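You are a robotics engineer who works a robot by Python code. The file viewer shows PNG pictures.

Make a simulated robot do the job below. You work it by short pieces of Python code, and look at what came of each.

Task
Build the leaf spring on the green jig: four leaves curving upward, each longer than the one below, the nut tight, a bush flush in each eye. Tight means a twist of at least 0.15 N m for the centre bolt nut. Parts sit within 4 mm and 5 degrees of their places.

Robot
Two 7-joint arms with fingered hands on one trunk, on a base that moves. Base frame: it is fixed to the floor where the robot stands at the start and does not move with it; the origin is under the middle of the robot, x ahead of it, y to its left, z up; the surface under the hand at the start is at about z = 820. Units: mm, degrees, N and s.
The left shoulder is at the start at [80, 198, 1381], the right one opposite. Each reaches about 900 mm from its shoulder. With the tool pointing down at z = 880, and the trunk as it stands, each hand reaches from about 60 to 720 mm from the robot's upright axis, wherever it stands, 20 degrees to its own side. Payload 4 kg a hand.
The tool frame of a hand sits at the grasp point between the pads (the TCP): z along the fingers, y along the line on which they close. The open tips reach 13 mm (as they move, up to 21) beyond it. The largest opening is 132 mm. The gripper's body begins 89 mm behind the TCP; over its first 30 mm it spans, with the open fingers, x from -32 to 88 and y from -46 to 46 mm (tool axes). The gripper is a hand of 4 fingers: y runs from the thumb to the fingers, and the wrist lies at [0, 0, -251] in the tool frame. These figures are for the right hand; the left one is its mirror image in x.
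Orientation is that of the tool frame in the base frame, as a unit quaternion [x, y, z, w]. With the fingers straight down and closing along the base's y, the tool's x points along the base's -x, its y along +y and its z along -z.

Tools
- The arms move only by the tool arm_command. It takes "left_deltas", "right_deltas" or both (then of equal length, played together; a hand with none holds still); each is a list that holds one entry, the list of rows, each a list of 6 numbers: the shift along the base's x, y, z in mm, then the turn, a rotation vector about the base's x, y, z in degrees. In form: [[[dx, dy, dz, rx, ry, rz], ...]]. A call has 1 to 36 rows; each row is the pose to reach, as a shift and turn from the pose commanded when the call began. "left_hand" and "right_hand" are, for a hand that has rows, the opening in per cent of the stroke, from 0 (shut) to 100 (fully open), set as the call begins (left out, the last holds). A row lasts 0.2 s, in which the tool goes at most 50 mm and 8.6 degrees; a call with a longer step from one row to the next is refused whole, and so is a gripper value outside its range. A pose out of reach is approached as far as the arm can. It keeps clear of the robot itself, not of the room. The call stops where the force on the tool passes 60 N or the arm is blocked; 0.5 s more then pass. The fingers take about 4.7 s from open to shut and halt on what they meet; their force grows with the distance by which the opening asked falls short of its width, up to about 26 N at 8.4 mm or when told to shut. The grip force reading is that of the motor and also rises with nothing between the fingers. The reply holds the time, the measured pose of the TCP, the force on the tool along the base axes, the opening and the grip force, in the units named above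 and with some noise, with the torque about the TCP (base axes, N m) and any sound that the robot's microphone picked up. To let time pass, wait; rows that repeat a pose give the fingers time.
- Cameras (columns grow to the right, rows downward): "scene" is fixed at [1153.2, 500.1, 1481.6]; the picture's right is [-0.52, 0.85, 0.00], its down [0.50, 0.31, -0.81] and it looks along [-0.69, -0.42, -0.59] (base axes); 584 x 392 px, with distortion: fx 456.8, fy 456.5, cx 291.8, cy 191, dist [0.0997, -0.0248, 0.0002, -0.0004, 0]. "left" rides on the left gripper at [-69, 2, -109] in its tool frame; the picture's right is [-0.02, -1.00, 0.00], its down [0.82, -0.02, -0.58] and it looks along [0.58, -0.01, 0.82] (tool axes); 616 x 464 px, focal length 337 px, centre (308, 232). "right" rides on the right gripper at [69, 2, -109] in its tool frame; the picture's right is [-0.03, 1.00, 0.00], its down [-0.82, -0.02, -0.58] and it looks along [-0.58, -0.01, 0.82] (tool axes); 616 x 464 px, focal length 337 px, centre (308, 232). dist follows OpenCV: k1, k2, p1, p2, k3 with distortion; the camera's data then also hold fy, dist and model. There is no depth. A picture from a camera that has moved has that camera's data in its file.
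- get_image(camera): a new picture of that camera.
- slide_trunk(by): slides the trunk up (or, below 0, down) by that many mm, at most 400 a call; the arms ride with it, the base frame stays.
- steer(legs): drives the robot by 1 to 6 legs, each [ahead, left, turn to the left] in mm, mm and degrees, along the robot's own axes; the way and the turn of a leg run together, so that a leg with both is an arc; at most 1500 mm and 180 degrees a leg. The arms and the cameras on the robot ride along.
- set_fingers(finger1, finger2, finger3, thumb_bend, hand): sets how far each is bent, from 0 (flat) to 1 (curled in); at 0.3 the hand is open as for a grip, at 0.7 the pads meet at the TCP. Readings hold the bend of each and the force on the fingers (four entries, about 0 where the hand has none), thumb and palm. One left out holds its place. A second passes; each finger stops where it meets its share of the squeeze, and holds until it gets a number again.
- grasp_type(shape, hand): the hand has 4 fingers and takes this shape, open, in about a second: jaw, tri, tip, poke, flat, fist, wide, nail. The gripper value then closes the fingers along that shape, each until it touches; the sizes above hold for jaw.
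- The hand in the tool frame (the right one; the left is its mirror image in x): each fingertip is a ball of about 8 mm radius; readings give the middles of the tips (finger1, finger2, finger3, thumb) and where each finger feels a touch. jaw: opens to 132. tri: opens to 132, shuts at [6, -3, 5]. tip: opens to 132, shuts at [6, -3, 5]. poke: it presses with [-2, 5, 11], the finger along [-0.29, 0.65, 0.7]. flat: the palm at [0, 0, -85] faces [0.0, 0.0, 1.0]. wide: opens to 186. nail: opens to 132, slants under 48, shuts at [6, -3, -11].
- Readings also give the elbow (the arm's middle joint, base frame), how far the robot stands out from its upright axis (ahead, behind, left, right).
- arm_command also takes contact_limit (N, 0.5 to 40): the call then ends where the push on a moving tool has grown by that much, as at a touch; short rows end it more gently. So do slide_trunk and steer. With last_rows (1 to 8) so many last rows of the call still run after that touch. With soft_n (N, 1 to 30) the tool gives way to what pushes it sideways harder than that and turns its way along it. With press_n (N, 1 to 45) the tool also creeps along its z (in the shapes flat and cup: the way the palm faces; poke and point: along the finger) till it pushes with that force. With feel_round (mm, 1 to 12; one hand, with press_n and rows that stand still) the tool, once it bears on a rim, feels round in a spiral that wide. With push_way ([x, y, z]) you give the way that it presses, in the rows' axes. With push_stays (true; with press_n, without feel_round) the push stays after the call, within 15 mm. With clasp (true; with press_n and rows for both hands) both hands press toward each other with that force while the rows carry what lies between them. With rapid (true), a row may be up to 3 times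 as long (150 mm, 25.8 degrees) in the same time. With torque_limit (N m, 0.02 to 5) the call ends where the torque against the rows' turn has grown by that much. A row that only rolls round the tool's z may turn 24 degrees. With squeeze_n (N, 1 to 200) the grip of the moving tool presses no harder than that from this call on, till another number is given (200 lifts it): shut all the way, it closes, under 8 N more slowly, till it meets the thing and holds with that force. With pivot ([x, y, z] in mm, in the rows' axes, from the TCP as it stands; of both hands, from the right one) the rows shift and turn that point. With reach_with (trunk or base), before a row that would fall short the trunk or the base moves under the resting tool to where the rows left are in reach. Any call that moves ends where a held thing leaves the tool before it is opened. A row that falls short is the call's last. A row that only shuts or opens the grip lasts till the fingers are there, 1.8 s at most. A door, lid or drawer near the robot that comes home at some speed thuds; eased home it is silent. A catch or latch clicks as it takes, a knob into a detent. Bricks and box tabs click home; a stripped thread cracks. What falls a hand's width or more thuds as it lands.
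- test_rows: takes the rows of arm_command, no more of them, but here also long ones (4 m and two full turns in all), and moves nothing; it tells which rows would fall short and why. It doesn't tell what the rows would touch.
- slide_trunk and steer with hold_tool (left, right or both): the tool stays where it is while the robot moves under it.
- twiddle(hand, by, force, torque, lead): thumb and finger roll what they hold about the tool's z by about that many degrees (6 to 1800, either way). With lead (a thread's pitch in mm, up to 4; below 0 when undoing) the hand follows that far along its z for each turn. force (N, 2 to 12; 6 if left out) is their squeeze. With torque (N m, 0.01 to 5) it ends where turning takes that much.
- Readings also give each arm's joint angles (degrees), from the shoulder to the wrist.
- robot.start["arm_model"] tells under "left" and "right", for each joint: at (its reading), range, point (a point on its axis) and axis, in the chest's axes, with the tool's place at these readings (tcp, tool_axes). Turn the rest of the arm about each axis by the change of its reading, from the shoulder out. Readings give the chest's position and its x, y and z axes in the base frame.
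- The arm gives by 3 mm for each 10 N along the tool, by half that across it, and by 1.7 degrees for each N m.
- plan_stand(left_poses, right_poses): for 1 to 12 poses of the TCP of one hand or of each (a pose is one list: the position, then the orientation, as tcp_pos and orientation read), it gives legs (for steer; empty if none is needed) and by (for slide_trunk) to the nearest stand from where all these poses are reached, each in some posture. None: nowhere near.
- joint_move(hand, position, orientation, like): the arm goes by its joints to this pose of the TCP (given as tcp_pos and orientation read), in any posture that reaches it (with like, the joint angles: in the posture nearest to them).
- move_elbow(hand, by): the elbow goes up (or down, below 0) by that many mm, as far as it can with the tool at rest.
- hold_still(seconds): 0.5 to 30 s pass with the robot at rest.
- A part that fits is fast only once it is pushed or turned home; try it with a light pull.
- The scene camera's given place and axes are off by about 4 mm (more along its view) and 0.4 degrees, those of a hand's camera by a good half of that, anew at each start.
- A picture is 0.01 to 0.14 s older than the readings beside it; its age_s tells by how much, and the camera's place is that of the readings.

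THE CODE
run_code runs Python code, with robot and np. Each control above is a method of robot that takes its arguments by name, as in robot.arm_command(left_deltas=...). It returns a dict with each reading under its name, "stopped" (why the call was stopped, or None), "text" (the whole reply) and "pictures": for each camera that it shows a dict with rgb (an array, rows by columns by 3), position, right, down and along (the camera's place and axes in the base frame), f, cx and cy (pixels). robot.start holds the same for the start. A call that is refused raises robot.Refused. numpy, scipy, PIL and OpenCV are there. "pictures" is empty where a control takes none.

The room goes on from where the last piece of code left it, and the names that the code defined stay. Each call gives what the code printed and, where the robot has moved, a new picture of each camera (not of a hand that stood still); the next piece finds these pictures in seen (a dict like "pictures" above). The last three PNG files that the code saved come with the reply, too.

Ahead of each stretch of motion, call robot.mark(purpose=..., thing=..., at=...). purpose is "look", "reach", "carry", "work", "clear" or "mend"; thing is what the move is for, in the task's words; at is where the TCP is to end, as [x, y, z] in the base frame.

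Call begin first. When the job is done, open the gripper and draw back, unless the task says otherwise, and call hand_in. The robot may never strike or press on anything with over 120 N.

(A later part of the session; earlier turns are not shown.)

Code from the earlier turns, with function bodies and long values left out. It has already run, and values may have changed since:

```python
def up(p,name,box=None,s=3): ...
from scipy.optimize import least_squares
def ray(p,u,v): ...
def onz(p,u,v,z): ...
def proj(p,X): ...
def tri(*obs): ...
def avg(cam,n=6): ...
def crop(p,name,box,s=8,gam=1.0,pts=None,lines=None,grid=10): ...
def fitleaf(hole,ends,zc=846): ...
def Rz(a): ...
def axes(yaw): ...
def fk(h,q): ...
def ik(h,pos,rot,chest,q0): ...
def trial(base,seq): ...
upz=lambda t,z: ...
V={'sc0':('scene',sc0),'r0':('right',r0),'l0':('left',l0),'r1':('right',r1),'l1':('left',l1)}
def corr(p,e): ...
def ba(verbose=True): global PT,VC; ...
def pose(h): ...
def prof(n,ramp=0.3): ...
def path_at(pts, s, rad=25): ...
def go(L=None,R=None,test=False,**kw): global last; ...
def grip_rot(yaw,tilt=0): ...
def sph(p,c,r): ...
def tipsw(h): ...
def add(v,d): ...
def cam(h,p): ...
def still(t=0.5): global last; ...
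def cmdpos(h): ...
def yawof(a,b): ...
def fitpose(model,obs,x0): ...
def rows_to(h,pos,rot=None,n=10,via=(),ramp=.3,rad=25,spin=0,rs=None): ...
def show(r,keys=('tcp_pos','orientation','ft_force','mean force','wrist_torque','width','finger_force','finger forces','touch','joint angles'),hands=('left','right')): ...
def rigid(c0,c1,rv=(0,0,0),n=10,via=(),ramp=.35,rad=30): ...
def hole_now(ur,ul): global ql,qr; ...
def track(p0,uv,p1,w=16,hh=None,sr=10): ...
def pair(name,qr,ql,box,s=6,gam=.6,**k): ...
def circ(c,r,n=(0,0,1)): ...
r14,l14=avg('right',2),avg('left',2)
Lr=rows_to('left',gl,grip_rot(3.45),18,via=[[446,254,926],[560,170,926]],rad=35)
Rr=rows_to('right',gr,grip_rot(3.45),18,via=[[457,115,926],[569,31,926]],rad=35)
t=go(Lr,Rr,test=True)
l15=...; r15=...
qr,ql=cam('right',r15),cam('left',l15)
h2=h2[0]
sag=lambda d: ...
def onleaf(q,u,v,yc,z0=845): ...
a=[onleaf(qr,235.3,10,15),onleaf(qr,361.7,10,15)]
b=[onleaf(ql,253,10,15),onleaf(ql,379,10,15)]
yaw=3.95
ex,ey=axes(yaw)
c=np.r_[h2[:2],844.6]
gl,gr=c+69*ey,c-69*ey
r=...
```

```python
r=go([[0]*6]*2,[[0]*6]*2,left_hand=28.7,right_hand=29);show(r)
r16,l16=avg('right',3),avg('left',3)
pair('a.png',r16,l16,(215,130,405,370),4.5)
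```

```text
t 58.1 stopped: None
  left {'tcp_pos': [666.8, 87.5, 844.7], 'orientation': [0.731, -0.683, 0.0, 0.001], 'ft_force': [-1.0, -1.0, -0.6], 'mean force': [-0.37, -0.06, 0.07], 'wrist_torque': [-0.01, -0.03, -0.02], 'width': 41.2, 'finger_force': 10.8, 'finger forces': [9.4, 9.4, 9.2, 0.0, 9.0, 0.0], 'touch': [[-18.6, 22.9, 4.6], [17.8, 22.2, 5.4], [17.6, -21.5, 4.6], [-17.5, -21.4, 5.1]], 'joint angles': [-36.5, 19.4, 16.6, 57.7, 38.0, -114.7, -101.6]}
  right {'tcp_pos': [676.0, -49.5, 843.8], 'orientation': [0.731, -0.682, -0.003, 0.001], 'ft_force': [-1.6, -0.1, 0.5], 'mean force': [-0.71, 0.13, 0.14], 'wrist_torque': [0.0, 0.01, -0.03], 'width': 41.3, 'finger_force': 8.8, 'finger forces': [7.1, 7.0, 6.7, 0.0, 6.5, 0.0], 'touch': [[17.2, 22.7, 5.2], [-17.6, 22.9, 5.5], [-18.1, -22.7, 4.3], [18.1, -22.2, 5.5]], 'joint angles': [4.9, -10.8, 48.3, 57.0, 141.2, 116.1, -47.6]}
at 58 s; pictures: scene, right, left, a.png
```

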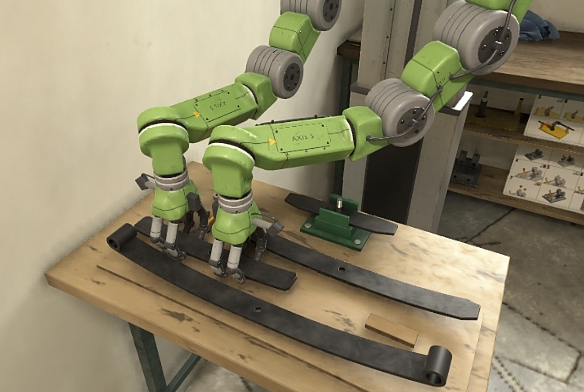

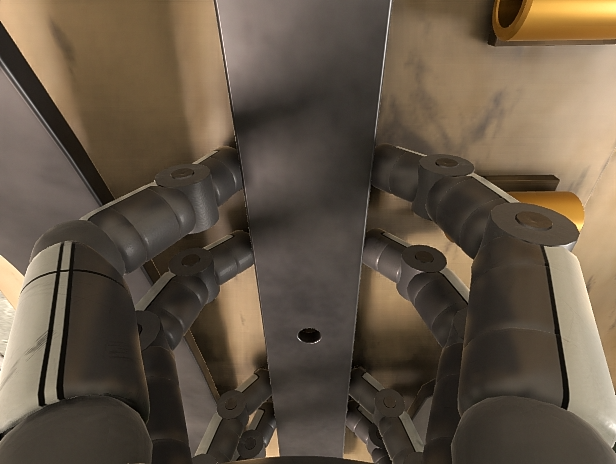

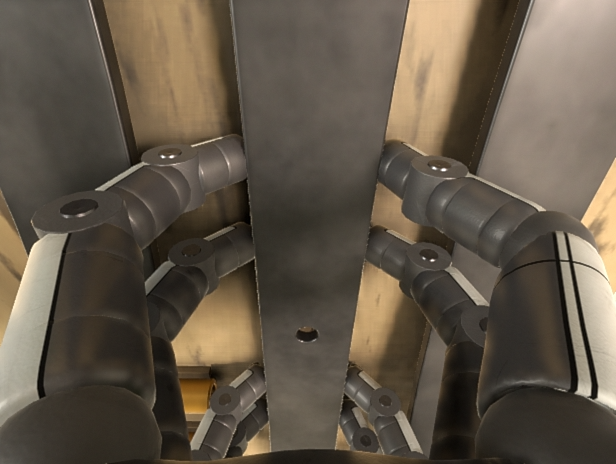

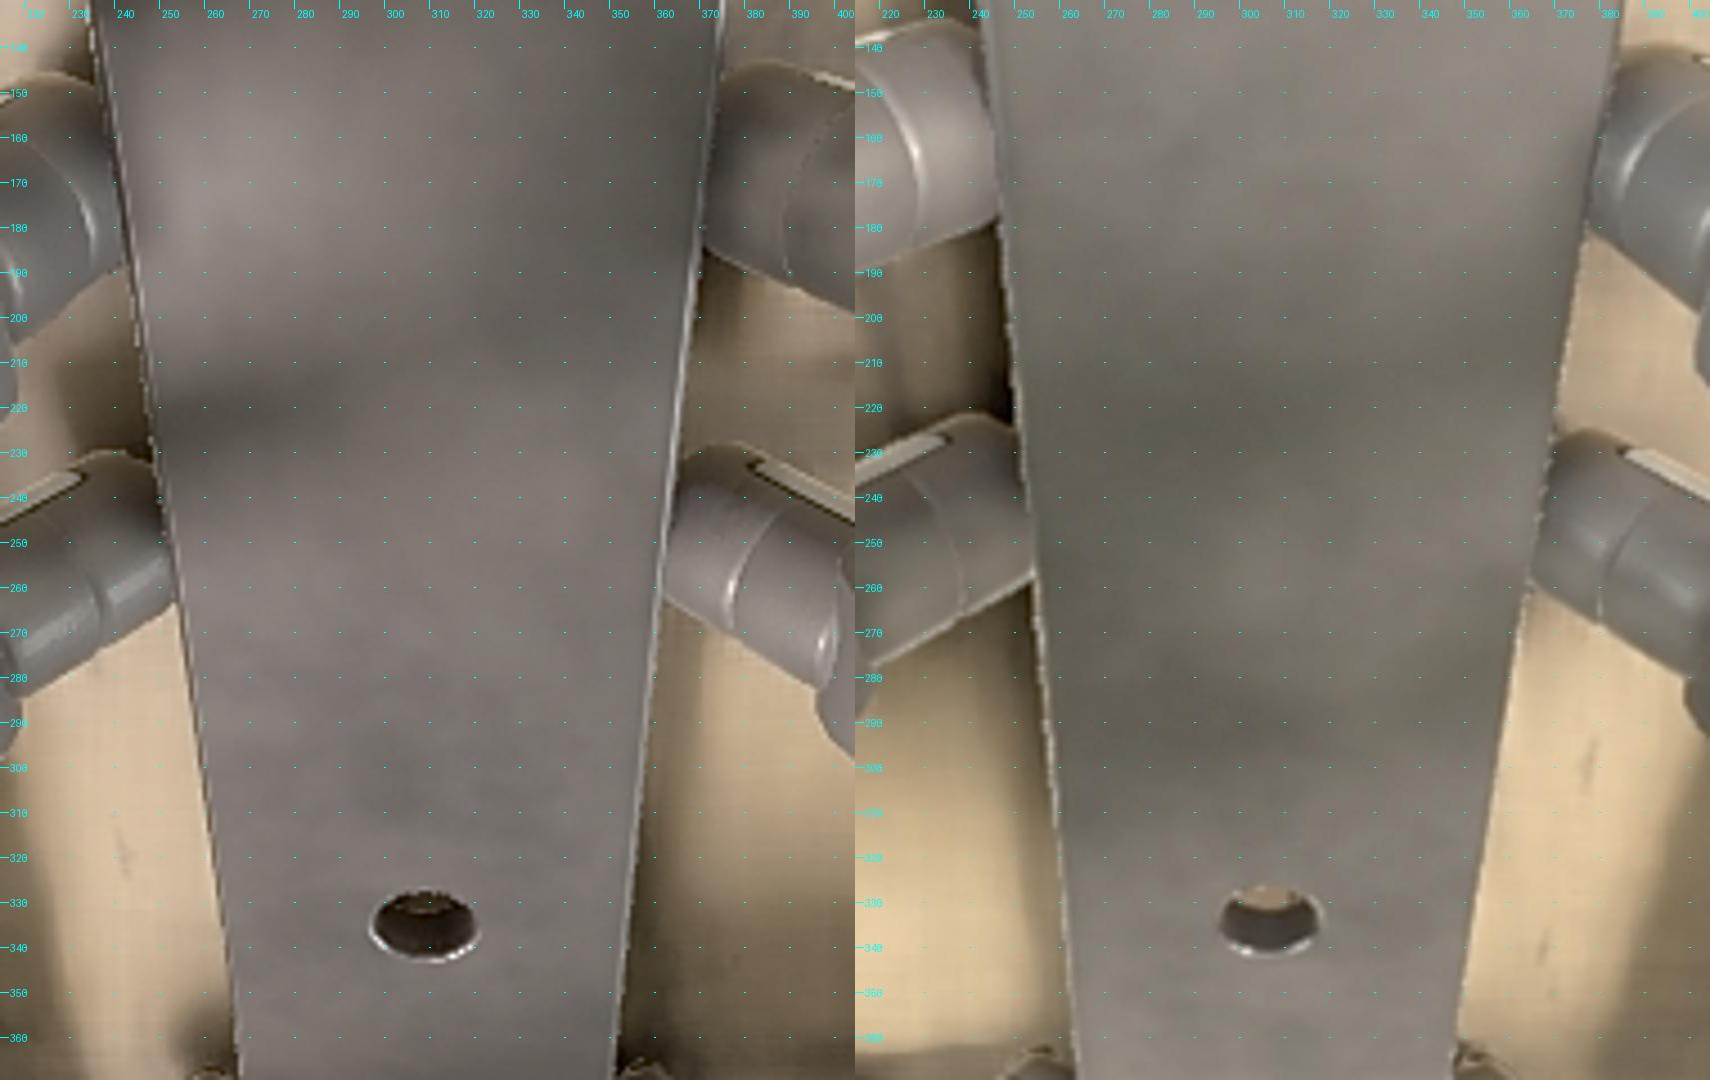

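```python
BOLT=np.array([450.95,185.6,904.6]);JY=4.65
UR,UL=(309,335.5),(306.8,334.2)
h=tri((cam('right',r16),*UR),(cam('left',l16),*UL));print(h);h=h[0]
ly=yawof(pose('right')[0],pose('left')[0]);print(ly)
tgt=np.r_[BOLT[:2],915]
Lr,Rr=rigid(h,tgt,(0,0,JY-3.95),24,via=[h+[0,0,66],tgt+[14,-9,13]],rad=35)
Lr=np.r_[np.zeros((2,6)),Lr];Rr=np.r_[np.zeros((2,6)),Rr]
t=go(Lr,Rr,test=True);print(t)
if t.startswith('every'):
    robot.mark(purpose='carry',thing='second leaf',at=[456,117,873])
    r=go(Lr,Rr,left_hand=26.4,right_hand=26.6,squeeze_n=15);show(r)
    print(hole_now(UR,UL));h=tri((qr,*UR),(ql,*UL))[0]
    pair('a.png',qr,ql,(235,260,385,370),6,lines=[circ(h,6)],pts=[PT[k] for k in('wallNL','wallNR','wallFL','wallFR')])
```

```text
(array([672.22,  17.85, 844.53]), [0.45, 0.45])
3.8418317255949055
every row is in reach
left fingertips at the last pose, as now bent (base frame): [[416.0, 270.0, 910.0], [419.0, 234.0, 910.0], [474.0, 239.0, 910.0], [472.0, 275.0, 910.0]]
right fingertips at the last pose, as now bent (base frame): [[430.0, 96.0, 910.0], [427.0, 132.0, 910.0], [483.0, 137.0, 910.0], [486.0, 101.0, 910.0]]
t 64.5 stopped: None
  left {'tcp_pos': [445.8, 254.8, 915.7], 'orientation': [0.734, -0.679, 0.0, -0.001], 'ft_force': [0.9, -1.3, -4.0], 'wrist_torque': [-0.05, 0.0, 0.12], 'width': 40.8, 'finger_force': 14.3, 'finger forces': [12.5, 11.8, 13.1, 0.1, 11.7, 0.1], 'touch': [[-18.3, 22.8, 4.9], [18.0, 21.6, 4.9], [18.6, -22.5, 5.3], [-18.6, -22.2, 5.2]], 'joint angles': [-35.9, -43.1, 41.6, 112.1, 56.4, -143.4, -83.3]}
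  right {'tcp_pos': [456.8, 117.6, 916.1], 'orientation': [0.737, -0.676, 0.0, 0.0], 'ft_force': [-0.6, 1.7, -5.1], 'wrist_torque': [0.01, 0.02, -0.03], 'width': 41.1, 'finger_force': 15.2, 'finger forces': [12.3, 12.5, 12.8, 0.0, 11.6, 0.1], 'touch': [[18.3, 23.2, 4.8], [-17.2, 23.9, 5.3], [-18.6, -21.7, 5.0], [18.3, -22.5, 5.2]], 'joint angles': [-35.3, -52.5, 59.9, 97.9, 130.7, 133.4, -19.0]}
(array([450.61, 185.07, 916.41]), [1.23, 1.23])
at 64 s; pictures: scene, right, left, a.png
```

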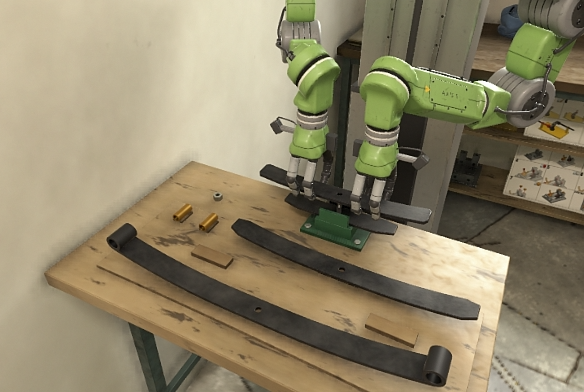

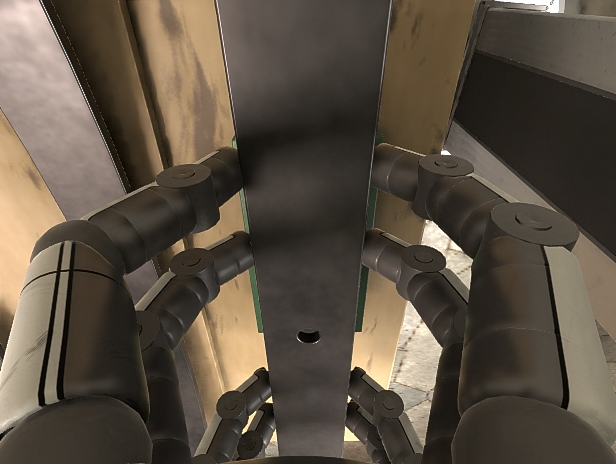

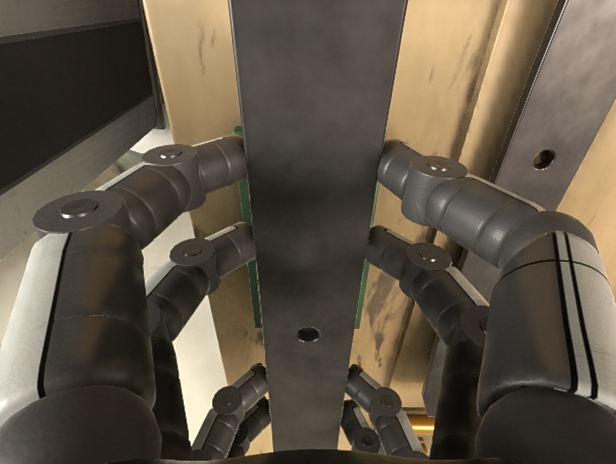

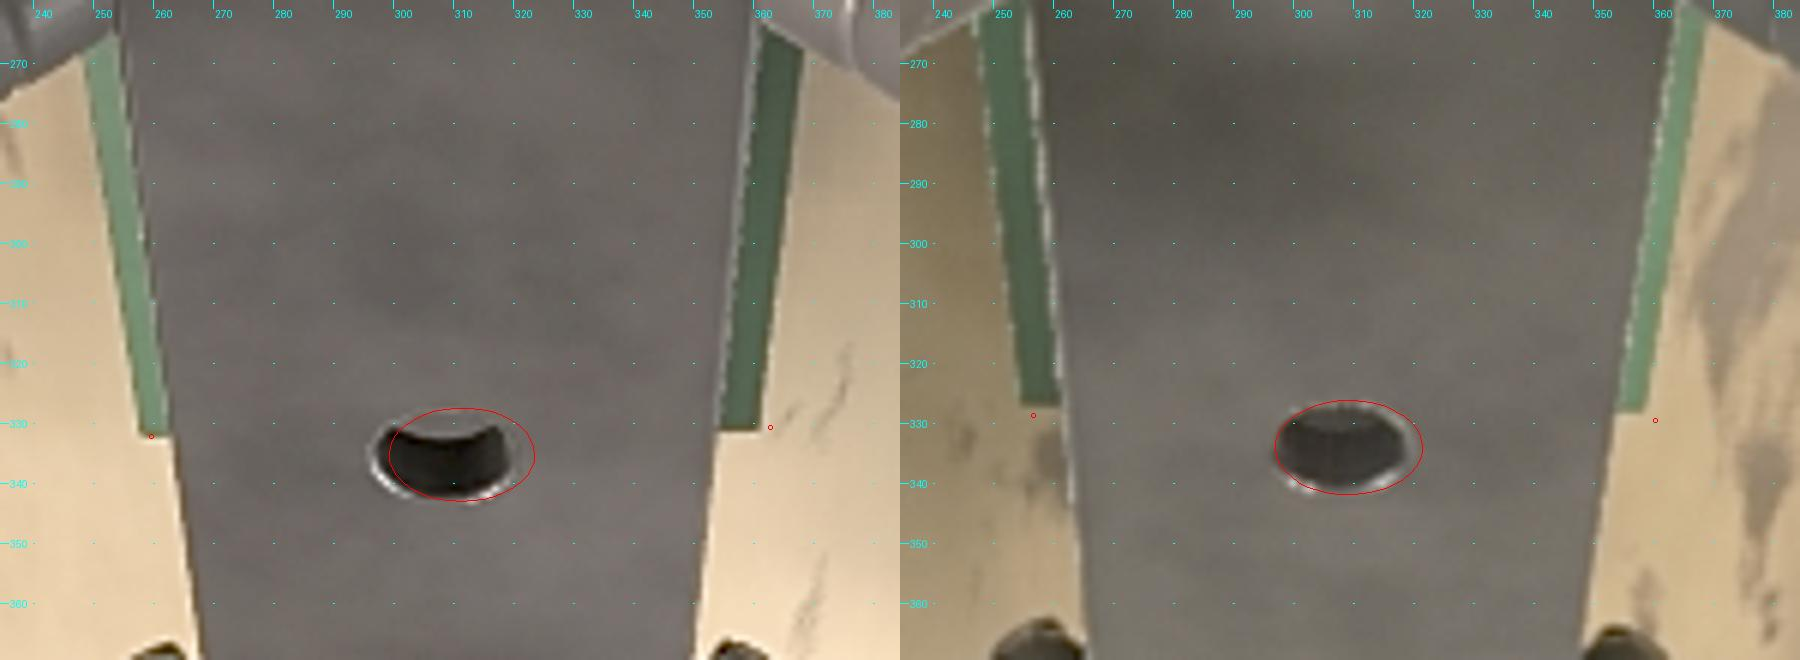

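```python
def refine(q,d):
    f=lambda e:np.r_[(proj(corr(q,e),[PT[k] for k in d])-np.array(list(d.values()))).ravel()/0.35,e/np.array([.6,.6,.6,.15,.15,.15])]
    return corr(q,least_squares(f,np.zeros(6)).x)
def holefix(ur,FL,NL,ul,NR,FR):
    a=refine(qr,{'wallFL':FL,'wallNL':NL});b=refine(ql,{'wallNR':NR,'wallFR':FR})
    return tri((a,*ur),(b,*ul))
h,e=holefix((308.3,335.8),(257.7,332),(360.8,331),(308.3,334.2),(254.4,327),(358.3,328.2));print(h,e,PT['h1c'],PT['bolt'])
def lower(h,ztop,lim=5):
    off=PT['bolt'][:2]-h[:2];z0=h[2]
    zs=[z0-1,(z0+911.5)/2-.5,911.5,910,908.5,906.5]
    n=int(np.ceil((906.5-ztop-7)/4.3));zs+=list(np.linspace(906.5,ztop+7,n+1)[1:])+[ztop+4.5,ztop+2.5,ztop+1,ztop,ztop]
    rows=np.zeros((len(zs),6));rows[:,2]=np.array(zs)-z0;rows[:,:2]=off
    return go(rows,rows,contact_limit=lim)
r=lower(h,873.2,6);show(r);print(cmdpos('left'),cmdpos('right'))
print(hole_now(UR,UL))
pair('a.png',qr,ql,(215,130,405,420),4)
```

```text
[451.22 184.63 917.03] [0.14, 0.14] [450.39 185.46 914.11] [450.94 185.54 904.42]
t 68.5 stopped: stopped in row 18 (left hand): the force on the tool changed by as much as was asked; the commanded pose now lies on the row's line, as far along as the tool got
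  left {'tcp_pos': [444.7, 255.2, 875.7], 'orientation': [0.734, -0.679, -0.001, -0.001], 'ft_force': [1.4, 0.8, -2.6], 'wrist_torque': [0.0, -0.04, 0.11], 'width': 40.8, 'finger_force': 15.2, 'finger forces': [12.6, 11.9, 13.7, 0.0, 12.4, 0.0], 'touch': [[-18.3, 22.7, 5.4], [17.6, 22.2, 4.7], [17.7, -23.7, 4.8], [-17.7, -22.5, 4.7]], 'joint angles': [-36.0, -39.5, 33.0, 111.2, 48.3, -132.3, -91.2]}
  right {'tcp_pos': [455.8, 116.4, 873.7], 'orientation': [0.737, -0.676, 0.0, 0.001], 'ft_force': [-0.7, 0.1, -2.5], 'wrist_torque': [-0.05, 0.03, 0.01], 'width': 41.1, 'finger_force': 14.6, 'finger forces': [12.6, 12.7, 12.5, 0.1, 12.1, 0.1], 'touch': [[17.6, 23.2, 4.8], [-17.5, 23.3, 5.2], [-18.4, -22.3, 4.5], [18.2, -22.4, 5.4]], 'joint angles': [-35.6, -48.3, 52.1, 96.5, 136.1, 124.9, -13.3]}
   stopped in row 18 (left hand) the force on the tool changed by as much as was asked; the commanded pose now lies on the row's line, as far along as the tool got
[444.47 254.57 874.47] [456.59 117.21 874.25]
(array([451.04, 185.26, 875.62]), [1.01, 1.01])
at 69 s; pictures: scene, right, left, a.png
```

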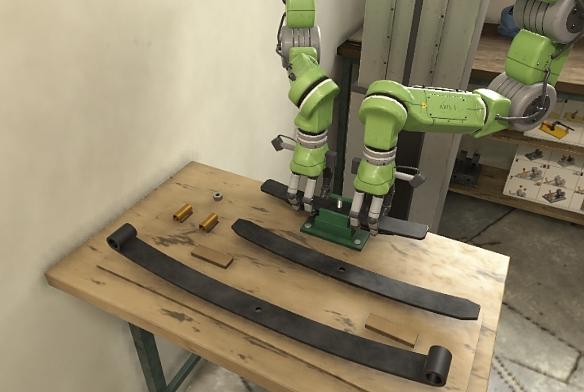

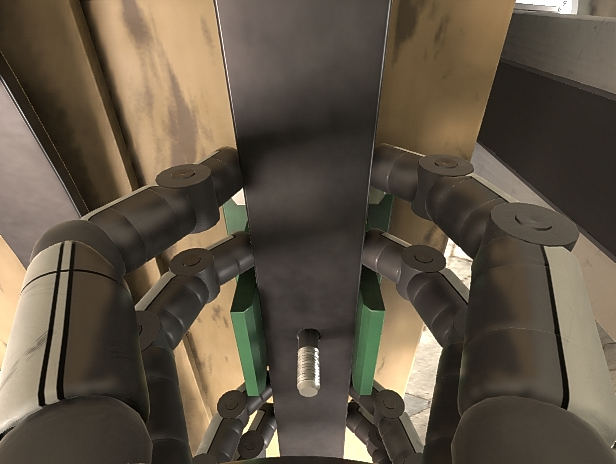

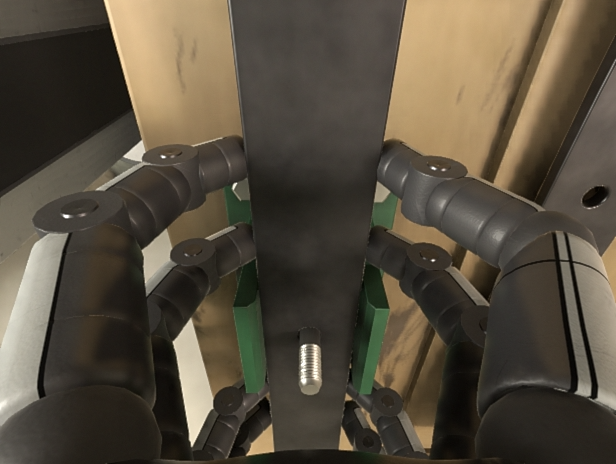

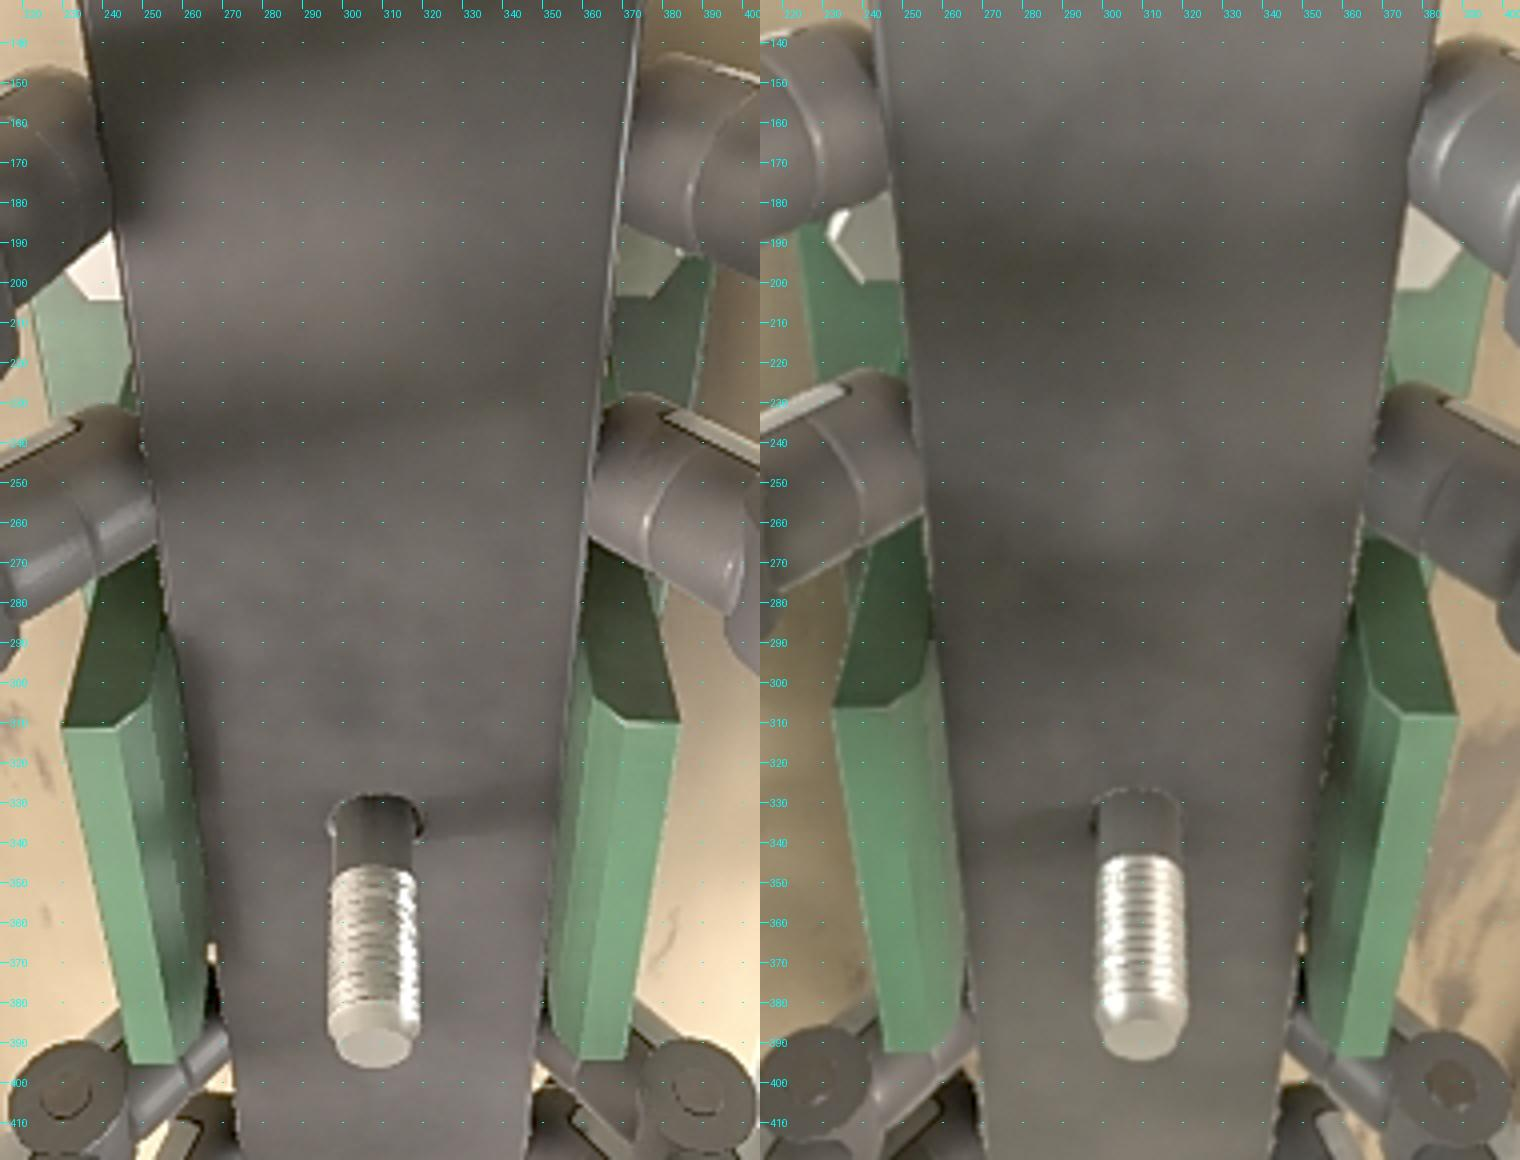

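```python
robot.mark(purpose='clear',thing='second leaf',at=[456,117,920])
r=go([[0,0,-.5,0,0,0]]*2,[[0,0,-.5,0,0,0]]*2,left_hand=45,right_hand=45);show(r,keys=('tcp_pos','width','finger forces'))
if min(r['left_width'],r['right_width'])>46:
    yaw=3.68;ex,ey=axes(yaw);c=np.array([575.7,257.9,844.6])
    gl,gr=c+70*ey,c-70*ey
    Lr=rows_to('left',gl,grip_rot(yaw),20,via=[[445,255,926],gl+[0,0,81]],rad=38)
    Rr=rows_to('right',gr,grip_rot(yaw),20,via=[[457,116,926],gr+[0,0,81]],rad=38)
    t=go(Lr,Rr,test=True);print(t)
    if t.startswith('every'):
        robot.mark(purpose='reach',thing='third leaf',at=list(gr))
        r=go(Lr,Rr);show(r);print(gl,gr)
        print(hole_now(UR,UL))
        pair('a.png',qr,ql,(215,130,405,370),4.5)
```

```text
t 69.9 stopped: None
  left {'tcp_pos': [443.6, 254.2, 874.1], 'width': 59.0, 'finger forces': [0.1, 0.0, 0.0, 0.0, 0.1, 0.2]}
  right {'tcp_pos': [457.1, 117.3, 874.7], 'width': 58.7, 'finger forces': [0.1, 0.0, 0.0, 0.1, 0.1, 0.0]}
every row is in reach
left fingertips at the last pose, as now bent (base frame): [[532.0, 343.0, 840.0], [535.0, 307.0, 840.0], [610.0, 313.0, 840.0], [607.0, 348.0, 840.0]]
right fingertips at the last pose, as now bent (base frame): [[543.0, 168.0, 839.0], [541.0, 204.0, 839.0], [616.0, 209.0, 839.0], [618.0, 173.0, 840.0]]
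t 74.4 stopped: None
  left {'tcp_pos': [571.6, 329.1, 845.2], 'orientation': [0.733, -0.681, 0.0, -0.001], 'ft_force': [0.2, 0.6, -0.5], 'wrist_torque': [0.0, 0.02, -0.02], 'width': 59.0, 'finger_force': 0.1, 'finger forces': [0.0, 0.1, 0.0, 0.1, 0.0, 0.1], 'joint angles': [-10.0, -19.8, 26.7, 95.8, 46.1, -128.8, -119.6]}
  right {'tcp_pos': [579.8, 188.1, 845.2], 'orientation': [0.729, -0.684, 0.001, 0.001], 'ft_force': [0.3, -0.6, 0.0], 'wrist_torque': [0.06, -0.03, 0.0], 'width': 58.9, 'finger_force': 0.1, 'finger forces': [0.0, 0.0, 0.1, 0.1, 0.0, 0.1], 'joint angles': [-33.4, -16.7, 44.8, 69.3, 138.7, 120.4, -11.4]}
[571.21 327.76 844.6 ] [580.19 188.04 844.6 ]
(array([577.19, 256.69, 844.84]), [0.16, 0.16])
at 74 s; pictures: scene, right, left, a.png
```

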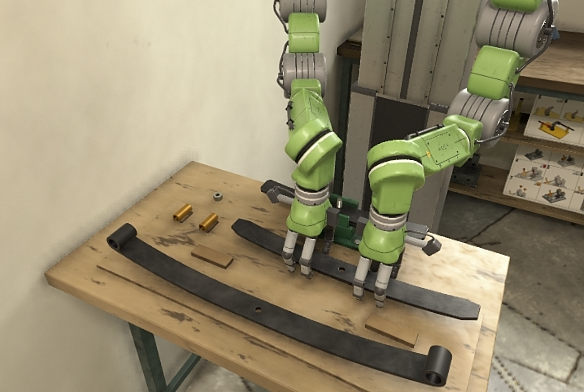

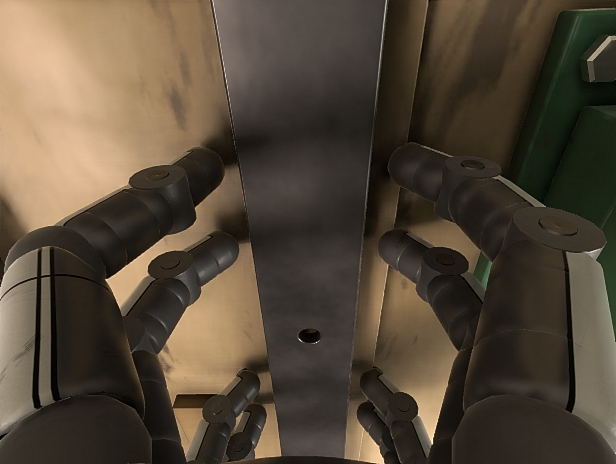

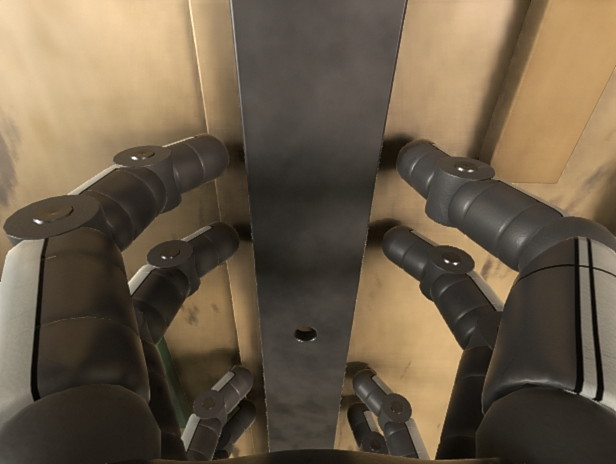

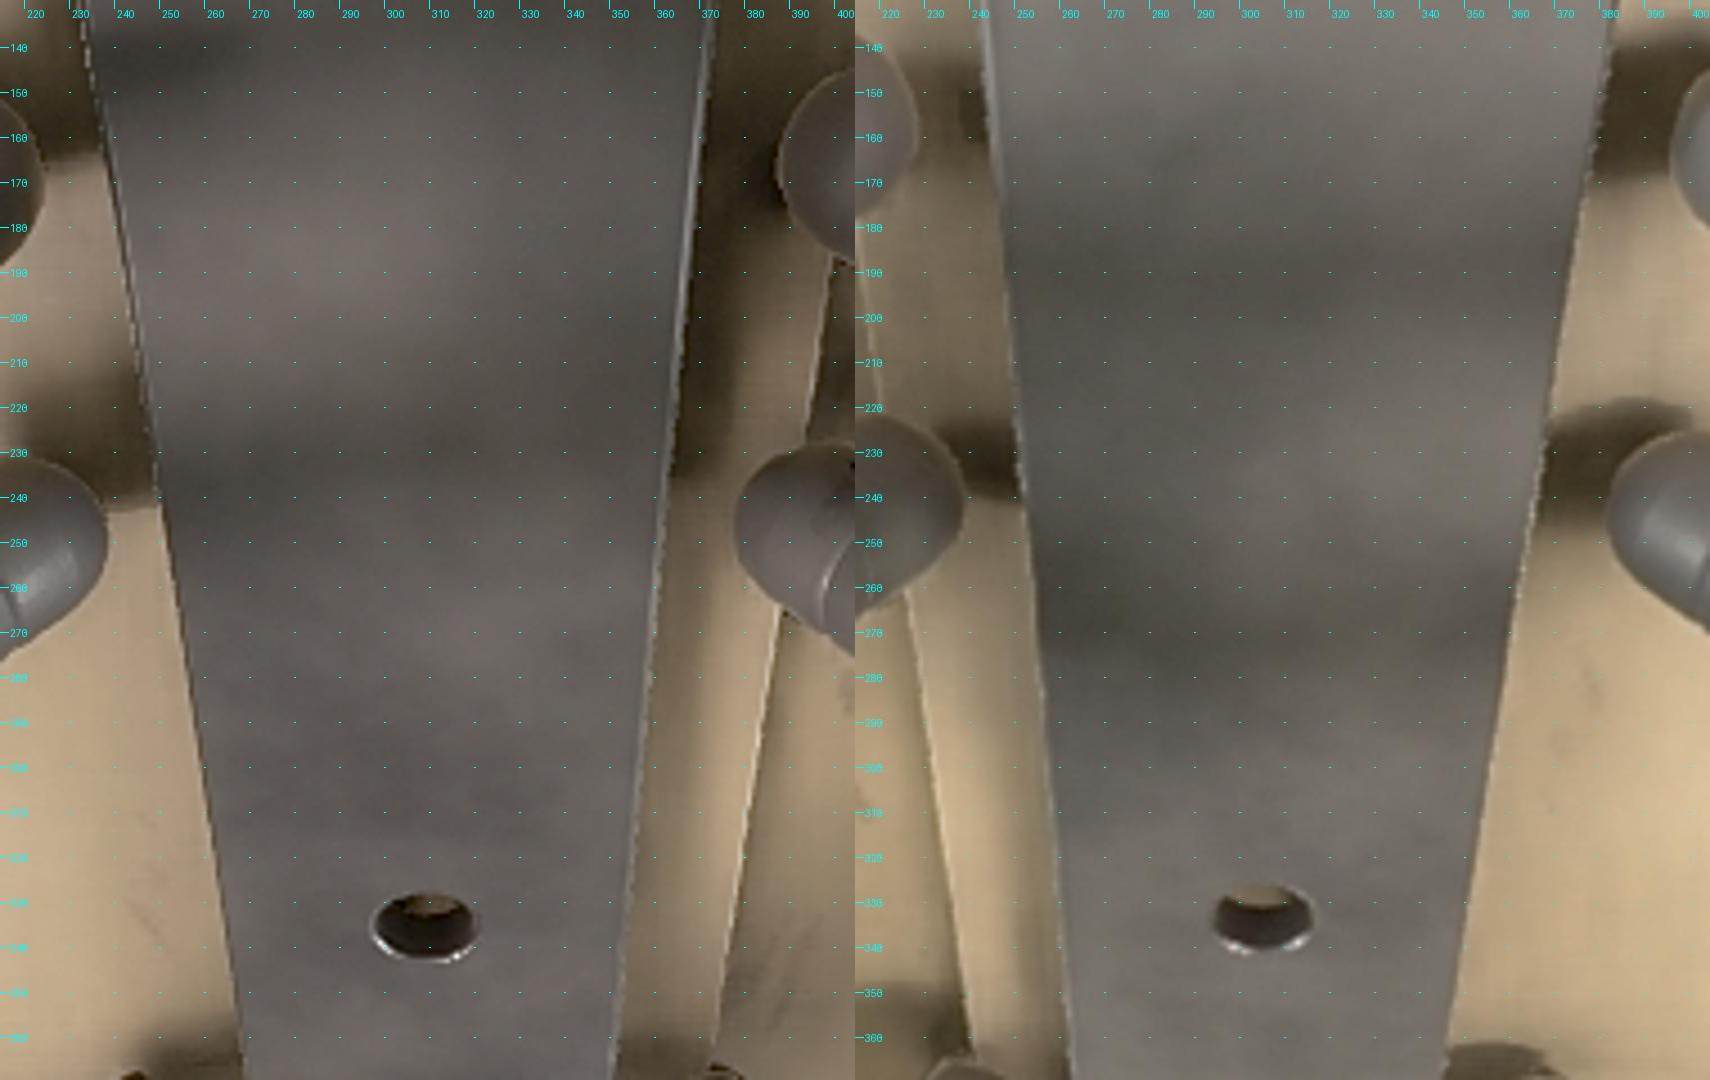

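```python
r=go([[0]*6]*2,[[0]*6]*2,left_hand=26.4,right_hand=26.4,squeeze_n=15);show(r)
print(hole_now(UR,UL))
pair('a.png',qr,ql,(215,130,405,370),4.5)
sc17=avg('scene',4)
```

```text
t 76.1 stopped: None
  left {'tcp_pos': [571.5, 329.1, 844.9], 'orientation': [0.732, -0.681, -0.001, -0.002], 'ft_force': [0.6, -0.6, -0.3], 'mean force': [-0.07, -0.05, 0.07], 'wrist_torque': [0.02, -0.03, -0.03], 'width': 40.5, 'finger_force': 15.4, 'finger forces': [13.4, 13.4, 12.7, 0.0, 13.8, 0.1], 'touch': [[-18.2, 23.1, 5.7], [17.9, 22.7, 5.2], [18.3, -21.5, 5.0], [-19.7, -22.1, 5.5]], 'joint angles': [-10.0, -19.8, 26.6, 95.8, 46.0, -128.7, -119.7]}
  right {'tcp_pos': [580.0, 187.4, 844.1], 'orientation': [0.729, -0.684, 0.001, 0.001], 'ft_force': [-0.2, 0.0, 0.8], 'mean force': [-0.1, 0.14, 0.22], 'wrist_torque': [0.02, -0.05, -0.02], 'width': 40.9, 'finger_force': 15.0, 'finger forces': [12.4, 12.4, 12.1, 0.1, 12.2, 0.1], 'touch': [[18.3, 22.5, 4.8], [-18.1, 22.0, 4.8], [-18.0, -22.8, 4.8], [18.0, -23.2, 5.3]], 'joint angles': [-33.4, -16.6, 44.7, 69.3, 138.8, 120.3, -11.4]}
(array([577.05, 256.49, 844.18]), [0.11, 0.11])
at 76 s; pictures: scene, right, left, a.png
```

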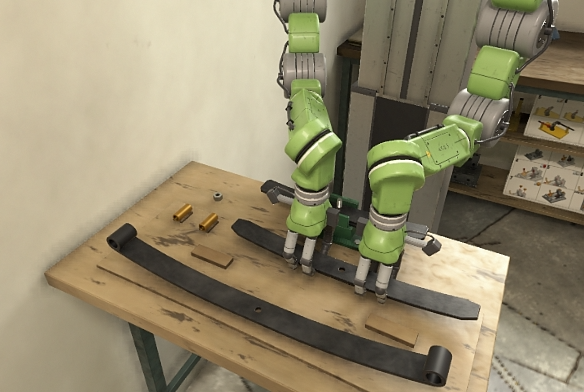

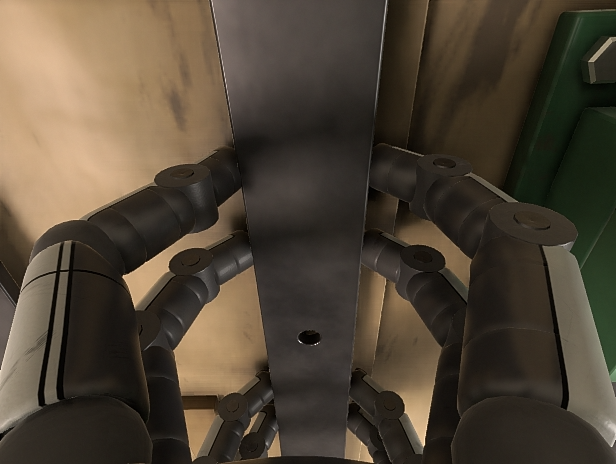

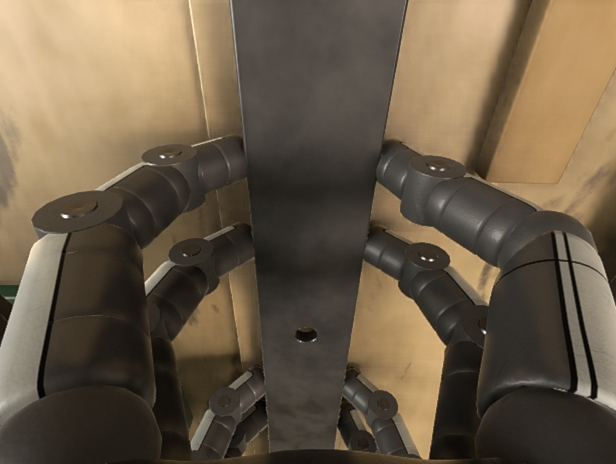

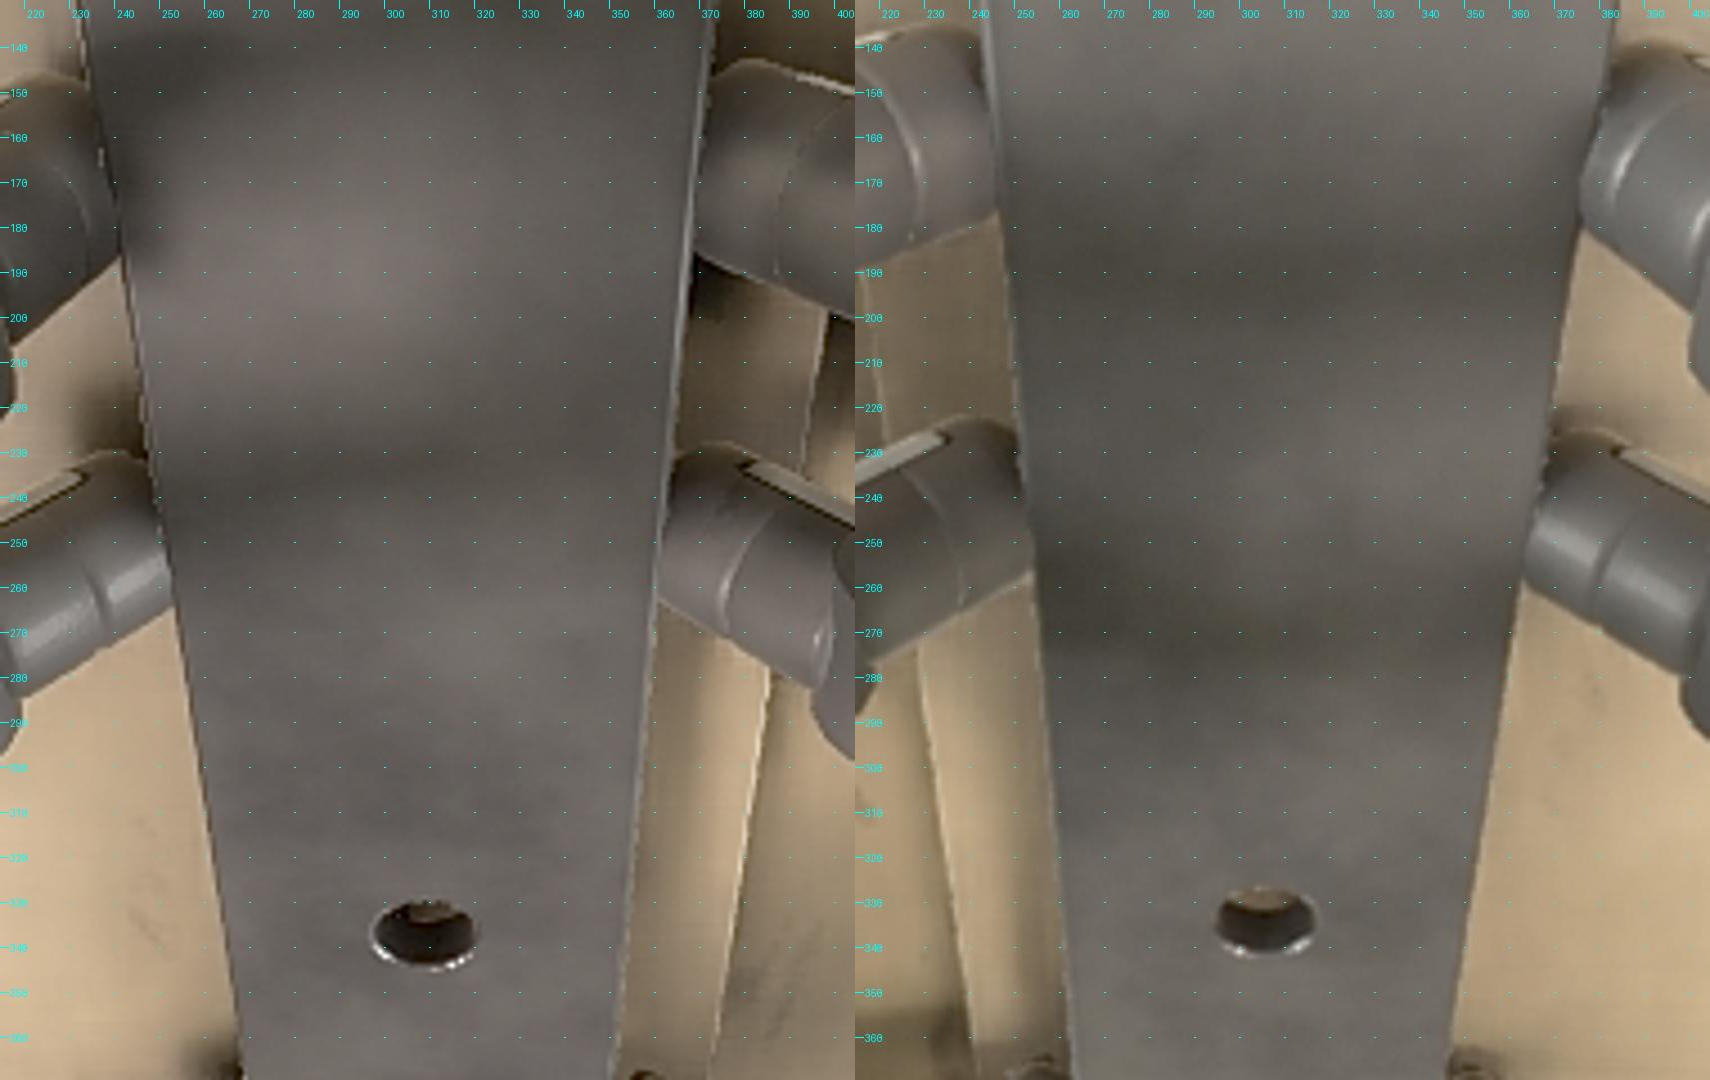

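```python
UR,UL=(309,337.3),(305.8,334.3)
h=tri((qr,*UR),(ql,*UL))[0];print(h)
tgt=np.r_[BOLT[:2],914.5]
Lr,Rr=rigid(h,tgt,(0,0,JY-3.7),20,via=[h+[0,0,80],tgt+[10,6,12]],rad=40)
t=go(Lr,Rr,test=True);print(t)
if t.startswith('every'):
    robot.mark(purpose='carry',thing='third leaf',at=[456,117,880])
    r=go(Lr,Rr);show(r)
    print(hole_now(UR,UL));h=tri((qr,*UR),(ql,*UL))[0]
    pair('a.png',qr,ql,(235,260,385,370),6,pts=[PT[k] for k in('wallNL','wallNR','wallFL','wallFR')])
    sc18=avg('scene',6);crop(sc18,'b.png',(95,180,310,330),7,0.6);crop(sc18,'c.png',(390,320,480,392),10,0.6)
```

```text
[576.75 257.11 844.76]
every row is in reach
left fingertips at the last pose, as now bent (base frame): [[414.0, 272.0, 909.0], [417.0, 236.0, 909.0], [472.0, 241.0, 910.0], [469.0, 277.0, 910.0]]
right fingertips at the last pose, as now bent (base frame): [[430.0, 97.0, 909.0], [427.0, 133.0, 909.0], [482.0, 137.0, 909.0], [485.0, 101.0, 909.0]]
t 80.5 stopped: None
  left {'tcp_pos': [444.5, 256.9, 915.4], 'orientation': [0.736, -0.677, 0.0, -0.002], 'ft_force': [-0.4, -1.5, -6.8], 'wrist_torque': [0.08, 0.04, 0.06], 'width': 40.5, 'finger_force': 14.8, 'finger forces': [13.2, 13.2, 13.2, 0.1, 13.8, 0.0], 'touch': [[-19.4, 22.5, 4.5], [18.0, 22.5, 4.4], [17.9, -21.3, 5.2], [-18.1, -22.5, 5.1]], 'joint angles': [-35.7, -44.0, 42.1, 111.4, 54.9, -141.3, -84.6]}
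  right {'tcp_pos': [456.1, 116.0, 912.5], 'orientation': [0.735, -0.678, 0.0, 0.001], 'ft_force': [-1.0, 0.7, -5.0], 'wrist_torque': [0.08, 0.01, 0.03], 'width': 40.6, 'finger_force': 14.7, 'finger forces': [12.0, 12.6, 11.7, 0.0, 12.6, 0.0], 'touch': [[18.1, 22.3, 5.1], [-17.4, 21.4, 4.9], [-17.7, -22.9, 5.3], [18.7, -23.1, 5.5]], 'joint angles': [-35.3, -49.7, 55.0, 100.7, 130.0, 134.5, -19.3]}
(array([450.47, 185.23, 915.55]), [0.69, 0.69])
at 80 s; pictures: scene, right, left, a.png, b.png, c.png
```

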